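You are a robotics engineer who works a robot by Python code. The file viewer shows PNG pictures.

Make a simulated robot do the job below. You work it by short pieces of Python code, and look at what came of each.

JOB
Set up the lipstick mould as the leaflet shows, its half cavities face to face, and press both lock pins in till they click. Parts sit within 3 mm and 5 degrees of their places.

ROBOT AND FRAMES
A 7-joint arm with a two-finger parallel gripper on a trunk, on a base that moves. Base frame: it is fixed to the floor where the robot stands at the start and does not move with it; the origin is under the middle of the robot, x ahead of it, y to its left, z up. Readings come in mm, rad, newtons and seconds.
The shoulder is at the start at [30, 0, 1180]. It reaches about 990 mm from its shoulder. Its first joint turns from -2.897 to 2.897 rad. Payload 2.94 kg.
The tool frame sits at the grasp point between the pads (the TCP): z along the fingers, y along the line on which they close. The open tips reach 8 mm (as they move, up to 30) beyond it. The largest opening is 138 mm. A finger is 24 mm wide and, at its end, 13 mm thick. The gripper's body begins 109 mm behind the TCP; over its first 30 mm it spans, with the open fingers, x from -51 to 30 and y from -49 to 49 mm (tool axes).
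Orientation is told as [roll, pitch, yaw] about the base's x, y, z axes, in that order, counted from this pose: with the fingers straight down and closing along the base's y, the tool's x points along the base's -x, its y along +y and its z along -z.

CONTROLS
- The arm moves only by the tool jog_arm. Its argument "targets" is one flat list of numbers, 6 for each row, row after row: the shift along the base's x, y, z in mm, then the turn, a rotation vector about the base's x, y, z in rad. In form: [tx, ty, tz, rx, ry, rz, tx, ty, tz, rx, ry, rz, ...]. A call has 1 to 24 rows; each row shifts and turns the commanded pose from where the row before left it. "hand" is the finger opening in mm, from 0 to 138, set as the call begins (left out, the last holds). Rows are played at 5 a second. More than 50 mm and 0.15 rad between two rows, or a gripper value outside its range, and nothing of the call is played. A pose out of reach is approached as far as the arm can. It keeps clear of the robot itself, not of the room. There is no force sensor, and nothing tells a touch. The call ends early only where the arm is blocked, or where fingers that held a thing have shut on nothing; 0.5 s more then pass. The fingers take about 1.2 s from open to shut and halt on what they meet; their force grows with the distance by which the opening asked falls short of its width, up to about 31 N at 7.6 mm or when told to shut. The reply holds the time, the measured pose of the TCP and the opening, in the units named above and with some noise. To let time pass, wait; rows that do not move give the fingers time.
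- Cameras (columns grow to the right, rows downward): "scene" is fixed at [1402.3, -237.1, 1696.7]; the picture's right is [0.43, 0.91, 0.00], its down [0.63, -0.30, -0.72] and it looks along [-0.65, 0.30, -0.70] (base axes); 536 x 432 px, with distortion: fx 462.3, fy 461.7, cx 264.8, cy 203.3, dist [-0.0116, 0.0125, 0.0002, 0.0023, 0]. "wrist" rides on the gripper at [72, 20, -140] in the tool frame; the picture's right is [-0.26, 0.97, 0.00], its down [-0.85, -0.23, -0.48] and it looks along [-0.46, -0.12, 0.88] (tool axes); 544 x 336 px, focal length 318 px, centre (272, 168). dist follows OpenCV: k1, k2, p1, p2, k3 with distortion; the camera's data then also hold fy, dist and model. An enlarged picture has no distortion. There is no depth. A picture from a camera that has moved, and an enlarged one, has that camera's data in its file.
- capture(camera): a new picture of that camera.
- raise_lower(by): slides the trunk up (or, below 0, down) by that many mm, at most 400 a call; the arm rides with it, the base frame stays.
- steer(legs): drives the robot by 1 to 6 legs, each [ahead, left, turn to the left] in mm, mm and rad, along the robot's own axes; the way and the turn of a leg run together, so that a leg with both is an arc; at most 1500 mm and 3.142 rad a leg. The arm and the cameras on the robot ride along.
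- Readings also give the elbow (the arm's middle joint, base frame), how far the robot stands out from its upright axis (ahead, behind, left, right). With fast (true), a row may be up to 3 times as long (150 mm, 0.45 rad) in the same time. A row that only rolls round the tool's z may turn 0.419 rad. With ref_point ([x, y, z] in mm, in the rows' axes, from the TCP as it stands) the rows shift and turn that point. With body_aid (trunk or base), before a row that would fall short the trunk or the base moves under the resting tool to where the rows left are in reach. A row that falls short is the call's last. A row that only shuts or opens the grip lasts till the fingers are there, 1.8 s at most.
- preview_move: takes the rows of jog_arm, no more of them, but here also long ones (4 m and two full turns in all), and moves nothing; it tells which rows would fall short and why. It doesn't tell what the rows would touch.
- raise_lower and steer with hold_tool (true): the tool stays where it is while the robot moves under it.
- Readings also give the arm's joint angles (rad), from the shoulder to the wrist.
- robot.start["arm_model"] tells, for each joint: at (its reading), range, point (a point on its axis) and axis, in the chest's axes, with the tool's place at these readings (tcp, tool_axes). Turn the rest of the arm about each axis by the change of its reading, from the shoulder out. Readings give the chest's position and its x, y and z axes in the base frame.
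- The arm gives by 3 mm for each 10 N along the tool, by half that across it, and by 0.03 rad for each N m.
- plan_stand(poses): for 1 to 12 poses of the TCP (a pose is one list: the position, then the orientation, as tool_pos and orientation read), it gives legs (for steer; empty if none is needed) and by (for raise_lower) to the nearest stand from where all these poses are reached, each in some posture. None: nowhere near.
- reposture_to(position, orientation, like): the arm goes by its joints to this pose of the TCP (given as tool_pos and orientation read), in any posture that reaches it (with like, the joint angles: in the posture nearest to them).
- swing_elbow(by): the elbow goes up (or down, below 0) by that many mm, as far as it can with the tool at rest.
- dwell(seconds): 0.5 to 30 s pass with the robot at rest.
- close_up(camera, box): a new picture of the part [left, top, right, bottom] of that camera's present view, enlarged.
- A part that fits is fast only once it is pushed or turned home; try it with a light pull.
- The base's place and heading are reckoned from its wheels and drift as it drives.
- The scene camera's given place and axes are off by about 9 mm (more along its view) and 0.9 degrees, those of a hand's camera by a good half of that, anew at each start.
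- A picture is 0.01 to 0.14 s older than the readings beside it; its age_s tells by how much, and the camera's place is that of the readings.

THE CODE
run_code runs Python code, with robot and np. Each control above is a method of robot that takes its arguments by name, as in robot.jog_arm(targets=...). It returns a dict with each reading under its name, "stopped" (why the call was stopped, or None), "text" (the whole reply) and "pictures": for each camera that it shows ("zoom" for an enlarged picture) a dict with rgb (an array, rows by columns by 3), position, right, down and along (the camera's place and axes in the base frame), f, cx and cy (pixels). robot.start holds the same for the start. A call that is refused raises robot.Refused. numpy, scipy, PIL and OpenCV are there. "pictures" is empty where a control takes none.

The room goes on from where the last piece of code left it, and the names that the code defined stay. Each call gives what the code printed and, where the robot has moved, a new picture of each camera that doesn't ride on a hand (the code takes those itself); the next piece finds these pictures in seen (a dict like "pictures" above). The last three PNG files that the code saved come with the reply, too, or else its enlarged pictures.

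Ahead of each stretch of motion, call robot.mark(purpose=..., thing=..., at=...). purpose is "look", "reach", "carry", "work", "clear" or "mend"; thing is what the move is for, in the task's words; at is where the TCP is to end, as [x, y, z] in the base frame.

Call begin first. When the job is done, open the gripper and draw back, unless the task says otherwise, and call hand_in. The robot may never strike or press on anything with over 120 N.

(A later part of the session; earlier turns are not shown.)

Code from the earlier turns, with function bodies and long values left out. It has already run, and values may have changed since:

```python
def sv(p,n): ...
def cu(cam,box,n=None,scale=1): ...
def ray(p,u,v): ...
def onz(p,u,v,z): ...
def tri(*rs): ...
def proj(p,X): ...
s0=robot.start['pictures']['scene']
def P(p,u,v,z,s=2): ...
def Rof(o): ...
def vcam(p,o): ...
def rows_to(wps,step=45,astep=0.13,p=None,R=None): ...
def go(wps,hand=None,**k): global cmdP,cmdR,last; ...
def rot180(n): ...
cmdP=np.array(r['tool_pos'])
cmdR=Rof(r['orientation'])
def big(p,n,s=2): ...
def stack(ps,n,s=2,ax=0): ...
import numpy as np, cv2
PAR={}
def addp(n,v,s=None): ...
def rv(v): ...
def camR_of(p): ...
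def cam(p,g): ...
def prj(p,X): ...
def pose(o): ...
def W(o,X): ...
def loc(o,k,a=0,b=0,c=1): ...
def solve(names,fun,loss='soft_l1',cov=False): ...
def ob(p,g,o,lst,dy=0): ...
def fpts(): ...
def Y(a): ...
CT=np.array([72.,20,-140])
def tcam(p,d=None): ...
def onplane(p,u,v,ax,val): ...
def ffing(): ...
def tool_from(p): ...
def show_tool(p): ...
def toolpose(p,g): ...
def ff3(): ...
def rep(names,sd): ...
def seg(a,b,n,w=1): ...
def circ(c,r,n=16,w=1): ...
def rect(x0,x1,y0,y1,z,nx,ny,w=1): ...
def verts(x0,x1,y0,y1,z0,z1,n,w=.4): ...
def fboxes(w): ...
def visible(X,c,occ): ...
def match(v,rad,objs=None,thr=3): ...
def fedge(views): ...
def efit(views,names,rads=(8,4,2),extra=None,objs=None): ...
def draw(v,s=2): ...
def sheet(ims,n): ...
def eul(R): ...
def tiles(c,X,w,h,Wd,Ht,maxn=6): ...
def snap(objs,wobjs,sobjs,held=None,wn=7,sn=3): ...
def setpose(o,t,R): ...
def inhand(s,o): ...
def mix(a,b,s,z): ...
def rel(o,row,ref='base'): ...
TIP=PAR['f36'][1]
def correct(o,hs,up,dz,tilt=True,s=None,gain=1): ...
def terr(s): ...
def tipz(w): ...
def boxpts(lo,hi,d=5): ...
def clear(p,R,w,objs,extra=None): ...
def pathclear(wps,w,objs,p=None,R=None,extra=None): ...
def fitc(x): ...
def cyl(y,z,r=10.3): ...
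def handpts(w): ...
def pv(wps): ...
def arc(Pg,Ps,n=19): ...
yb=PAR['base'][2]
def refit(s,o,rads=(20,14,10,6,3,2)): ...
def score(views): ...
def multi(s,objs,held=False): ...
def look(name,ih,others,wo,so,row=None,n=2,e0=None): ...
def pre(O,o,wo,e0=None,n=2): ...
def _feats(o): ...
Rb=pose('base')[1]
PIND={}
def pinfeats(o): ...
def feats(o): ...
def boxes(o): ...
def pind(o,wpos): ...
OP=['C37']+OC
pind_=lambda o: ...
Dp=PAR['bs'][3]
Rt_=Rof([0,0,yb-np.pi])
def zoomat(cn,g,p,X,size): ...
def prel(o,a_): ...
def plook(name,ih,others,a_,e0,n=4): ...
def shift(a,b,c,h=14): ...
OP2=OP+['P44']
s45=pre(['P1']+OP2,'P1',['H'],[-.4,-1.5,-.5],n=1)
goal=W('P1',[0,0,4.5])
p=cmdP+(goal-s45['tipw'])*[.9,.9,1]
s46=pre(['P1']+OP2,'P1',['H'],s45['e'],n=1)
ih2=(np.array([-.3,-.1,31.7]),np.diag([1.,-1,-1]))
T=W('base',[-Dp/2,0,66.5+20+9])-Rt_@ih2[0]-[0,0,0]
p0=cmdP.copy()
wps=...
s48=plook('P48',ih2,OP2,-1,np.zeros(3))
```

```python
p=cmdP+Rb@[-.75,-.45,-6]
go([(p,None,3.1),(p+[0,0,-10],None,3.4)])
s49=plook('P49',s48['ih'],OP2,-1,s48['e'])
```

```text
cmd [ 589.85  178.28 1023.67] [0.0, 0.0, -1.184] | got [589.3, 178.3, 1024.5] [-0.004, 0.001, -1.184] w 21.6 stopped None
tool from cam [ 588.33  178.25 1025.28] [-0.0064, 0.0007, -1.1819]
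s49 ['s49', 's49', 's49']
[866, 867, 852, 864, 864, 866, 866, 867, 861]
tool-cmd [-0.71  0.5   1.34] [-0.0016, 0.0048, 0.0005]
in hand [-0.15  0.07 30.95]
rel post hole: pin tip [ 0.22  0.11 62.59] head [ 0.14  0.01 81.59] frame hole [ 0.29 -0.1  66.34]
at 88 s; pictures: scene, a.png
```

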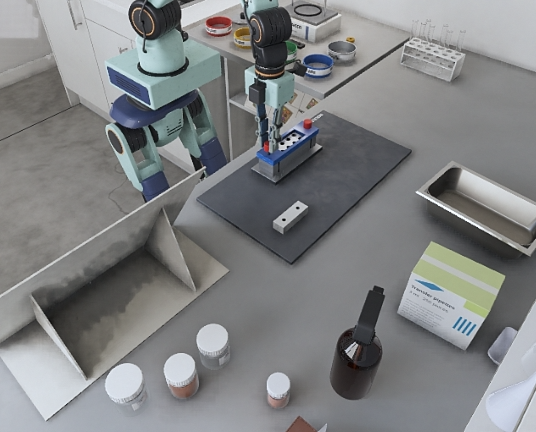

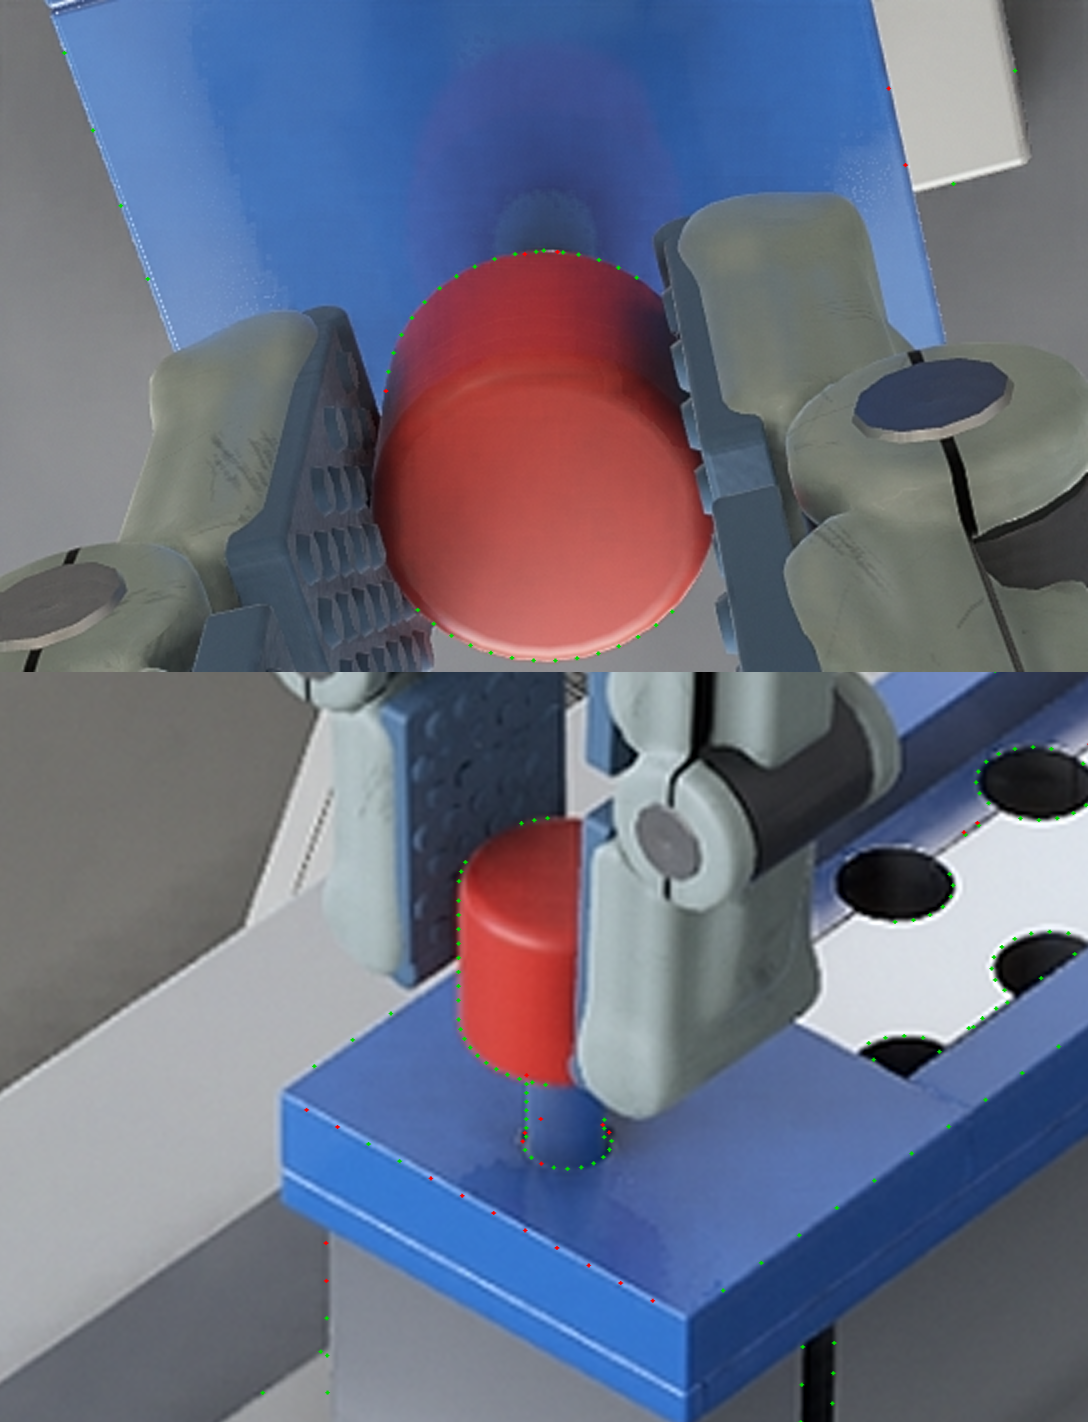

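```python
p0=cmdP.copy()
robot.mark(purpose='work',thing='second lock pin',at=(p0+[0,0,-15]).tolist())
go([(p0+[0,0,-24.7],None,2.8)])
s50=plook('P50',s49['ih'],OP2,-1,s49['e']+[0,0,9])
assert s50['r'][1][2]<67
zA=zoomat('scene','scene',s0,W('P50',[0,0,-5]),(89,72))
go([(p0+[0,0,-15.7],None,4.6),(p0+[0,0,-12.4],None,1.7)])
zB=zoomat('scene','scene',s0,W('P50',[0,0,-5]),(89,72))
s51=plook('P51',s50['ih'],OP2,-1,s50['e']+[0,0,-12.3])
c_=cam(zA,'scene')
print('pin',shift(zA,zB,prj(c_,W('P50',[-5,5,16]))),'frame',shift(zA,zB,prj(c_,W('C37',[-91,-27,10]))))
```

```text
cmd [589.85 178.28 998.97] [0.0, 0.0, -1.184] | got [589.3, 180.0, 1009.4] [-0.002, -0.001, -1.184] w 21.6 stopped None
tool from cam [ 589.35  179.48 1008.93] [-0.0024, 0.0017, -1.1826]
s50 ['s50', 's50', 's50']
[752, 757, 763, 752, 771, 761, 752, 745, 770]
tool-cmd [-0.81  0.42 10.14] [0.0005, 0.0021, -0.0001]
in hand [-0.16 -0.03 30.78]
rel post hole: pin tip [ 0.1   0.33 46.86] head [ 0.13  0.13 65.85] frame hole [ 0.29 -0.1  66.34]
cmd [ 589.85  178.28 1011.27] [0.0, 0.0, -1.184] | got [589.4, 179.9, 1009.4] [-0.004, 0.001, -1.184] w 21.6 stopped None
tool from cam [ 588.5   178.9  1008.07] [-0.0048, 0.0004, -1.1812]
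s51 ['s51', 's51']
[612, 610, 599, 612, 614, 612, 612, 605, 618]
tool-cmd [-0.72  0.51 -2.04] [-0.0013, 0.0036, 0.0009]
in hand [-0.19 -0.06 30.88]
rel post hole: pin tip [ 0.11  0.42 46.89] head [ 0.11  0.11 65.89] frame hole [ 0.29 -0.1  66.34]
pin (array([0.25, 0.12]), 0.996) frame (array([0.12, 0.  ]), 0.997)
at 91 s; pictures: scene, a.png
```

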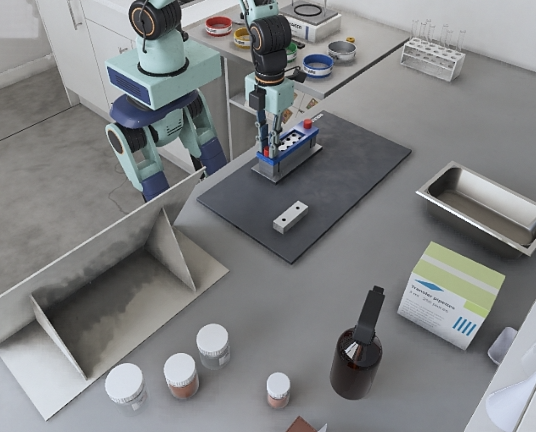

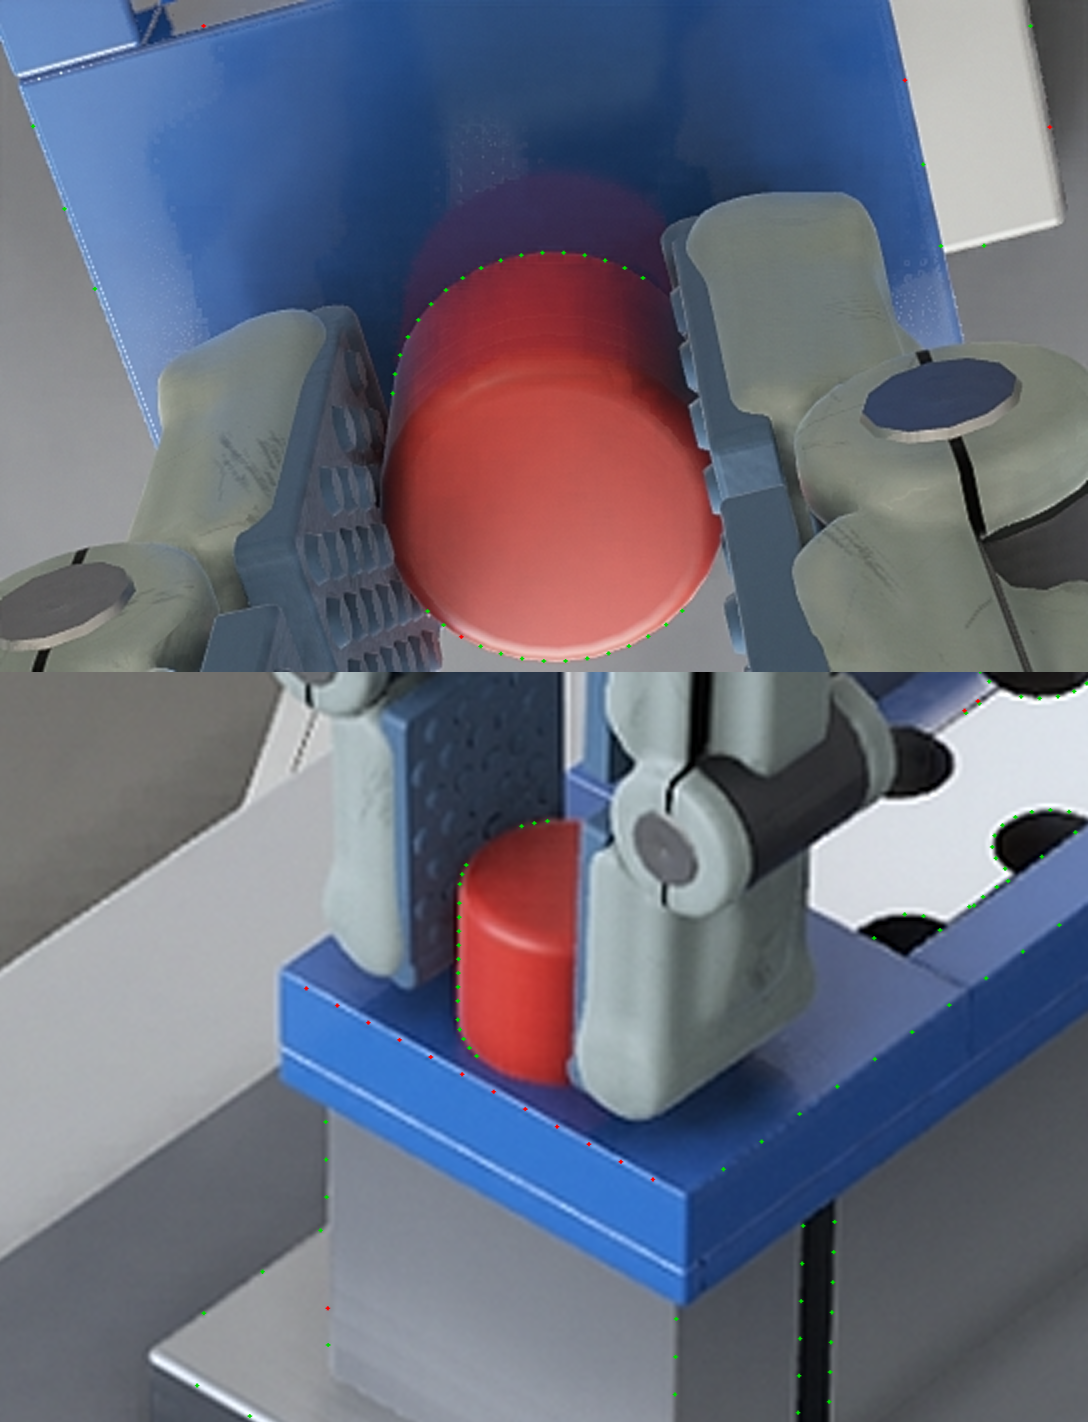

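```python
p0=cmdP.copy();T=p0+[0,0,125]
robot.mark(purpose='clear',thing='lipstick mould',at=T.tolist())
pv([(T,None)])
go([(p0,None)],hand=70)
go([(p0+[0,0,30],None,15.1),(T,None,33)])
for n,a_ in (('Pa',1),('Pb',-1)):
    addp(n,np.r_[W('base',[a_*Dp/2,0,66]),0,0,yb],[1,1,3,.02,.02,1e-4]);pind(n,cmdP+cmdR@CT)
addp('basef',PAR['base'].copy(),[3,3,.05]);addp('Hf',PAR['H'].copy(),[3,3,.05])
O=['Pa','Pb','C37','A10','M23','B30','basef','Hf']
sf=snap(O,O[:-1],O)
nm=[sf['g'],'Pa','Pb','C37','basef','Hf'];sd=efit(sf['v'],nm,(8,4,2,2))
prel('Pa',1);prel('Pb',-1);rel('C37',0);print(PAR['basef']-PAR['base'],PAR['Hf']-PAR['H'])
q=cu('scene',[243,113,332,185],'a.png',2);big(sf['w'],'b.png')
now=robot.capture(camera='scene')['pictures']['scene'];stack([s0,now],'c.png',1,1)
```

```text
every row is in reach
cmd [ 589.85  178.28 1011.27] [0.0, 0.0, -1.184] | got [588.3, 179.0, 1012.2] [-0.002, 0.003, -1.181] w 69.6 stopped None
cmd [ 589.85  178.28 1136.27] [0.0, 0.0, -1.184] | got [590.5, 178.8, 1138.7] [-0.002, 0.003, -1.182] w 69.6 stopped None
tool from cam [ 588.53  177.41 1137.66] [-0.0046, 0.0005, -1.1826]
s52 ['s52', 'scene', 'scene']
edges 696 median 0.37 out 0.01
rel post hole: pin tip [ 1.35  0.71 46.35] head [ 0.79  0.47 65.34] frame hole [ 0.16 -0.06 66.53]
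rel post hole: pin tip [ 0.19  0.13 46.81] head [ 0.03 -0.01 65.81] frame hole [ 0.16 -0.35 66.67]
holes rel dowels (x,y,z over mat) [[0.14, -0.4, 52.16], [0.14, -0.19, 52.06]] up [0.0009, 0.0063, 1.0] yaw err 0.0019
[ 0.1  -0.14  0.  ] [ 0.1  -0.09  0.  ]
at 94 s; pictures: scene, a.png, b.png, c.png
```

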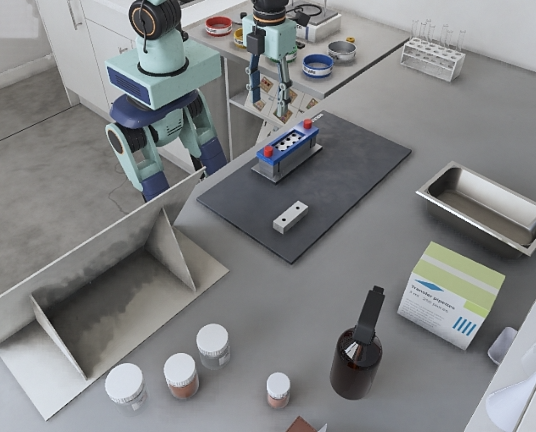

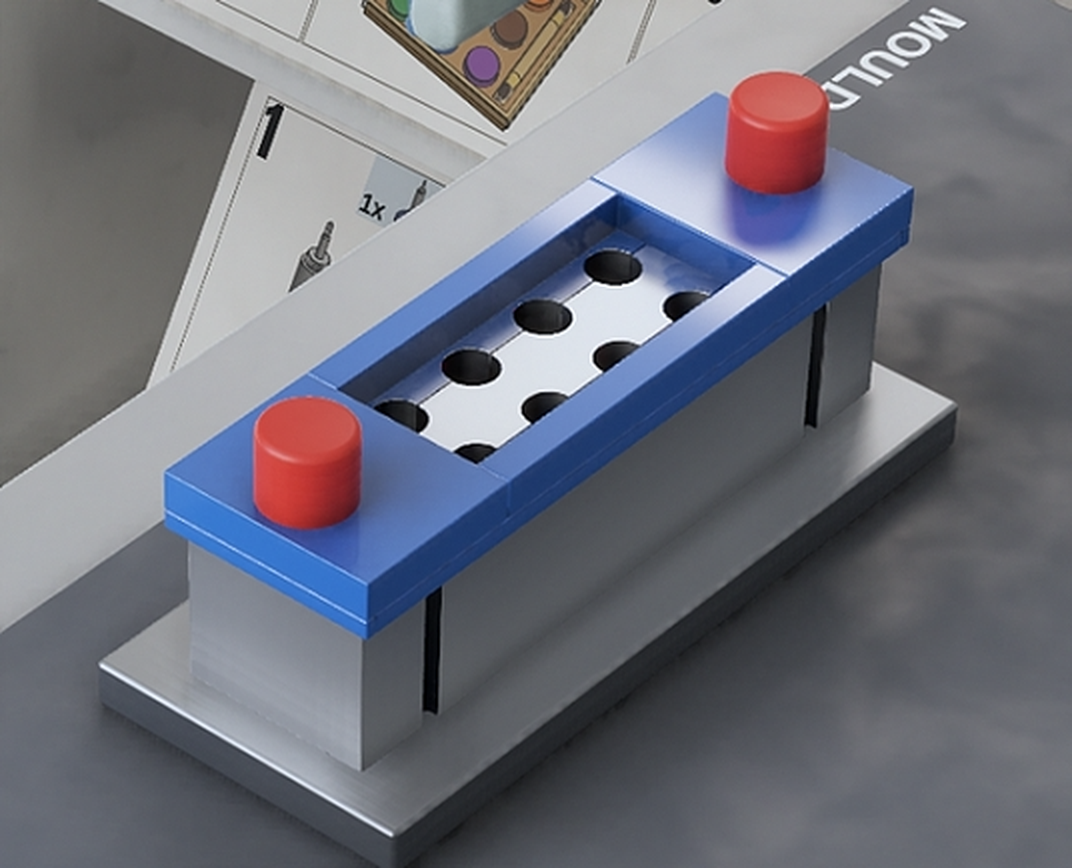

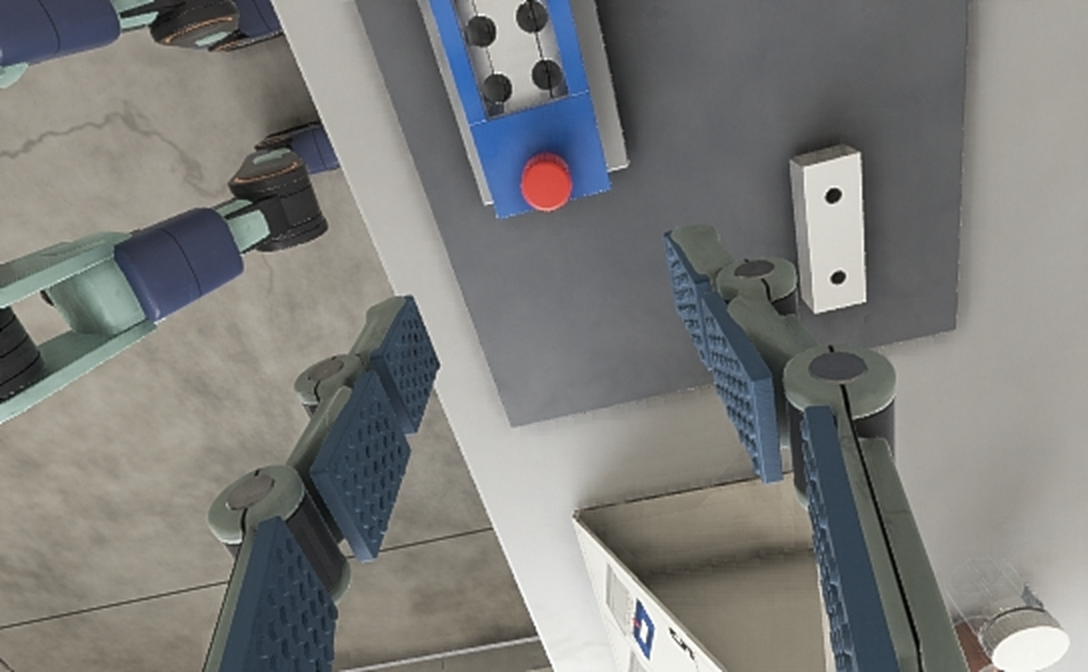

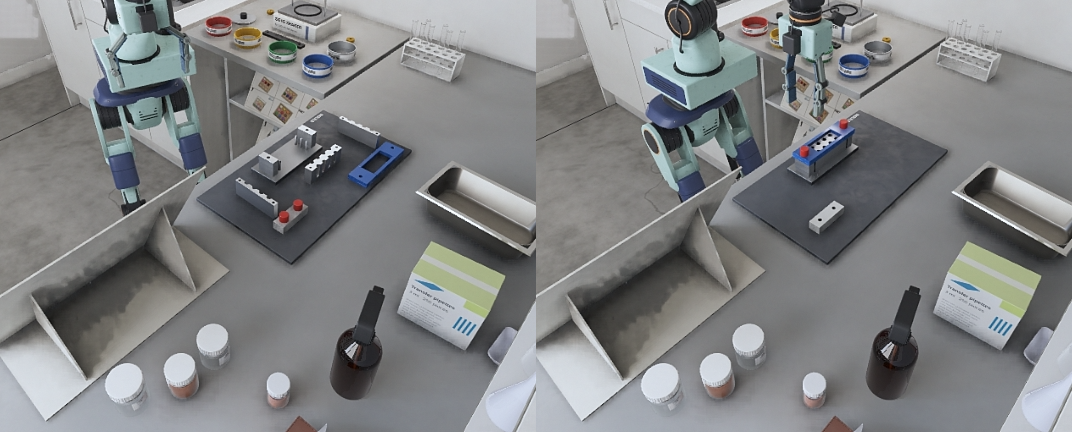

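Request:
hand_in()

```text
Handed in.
```

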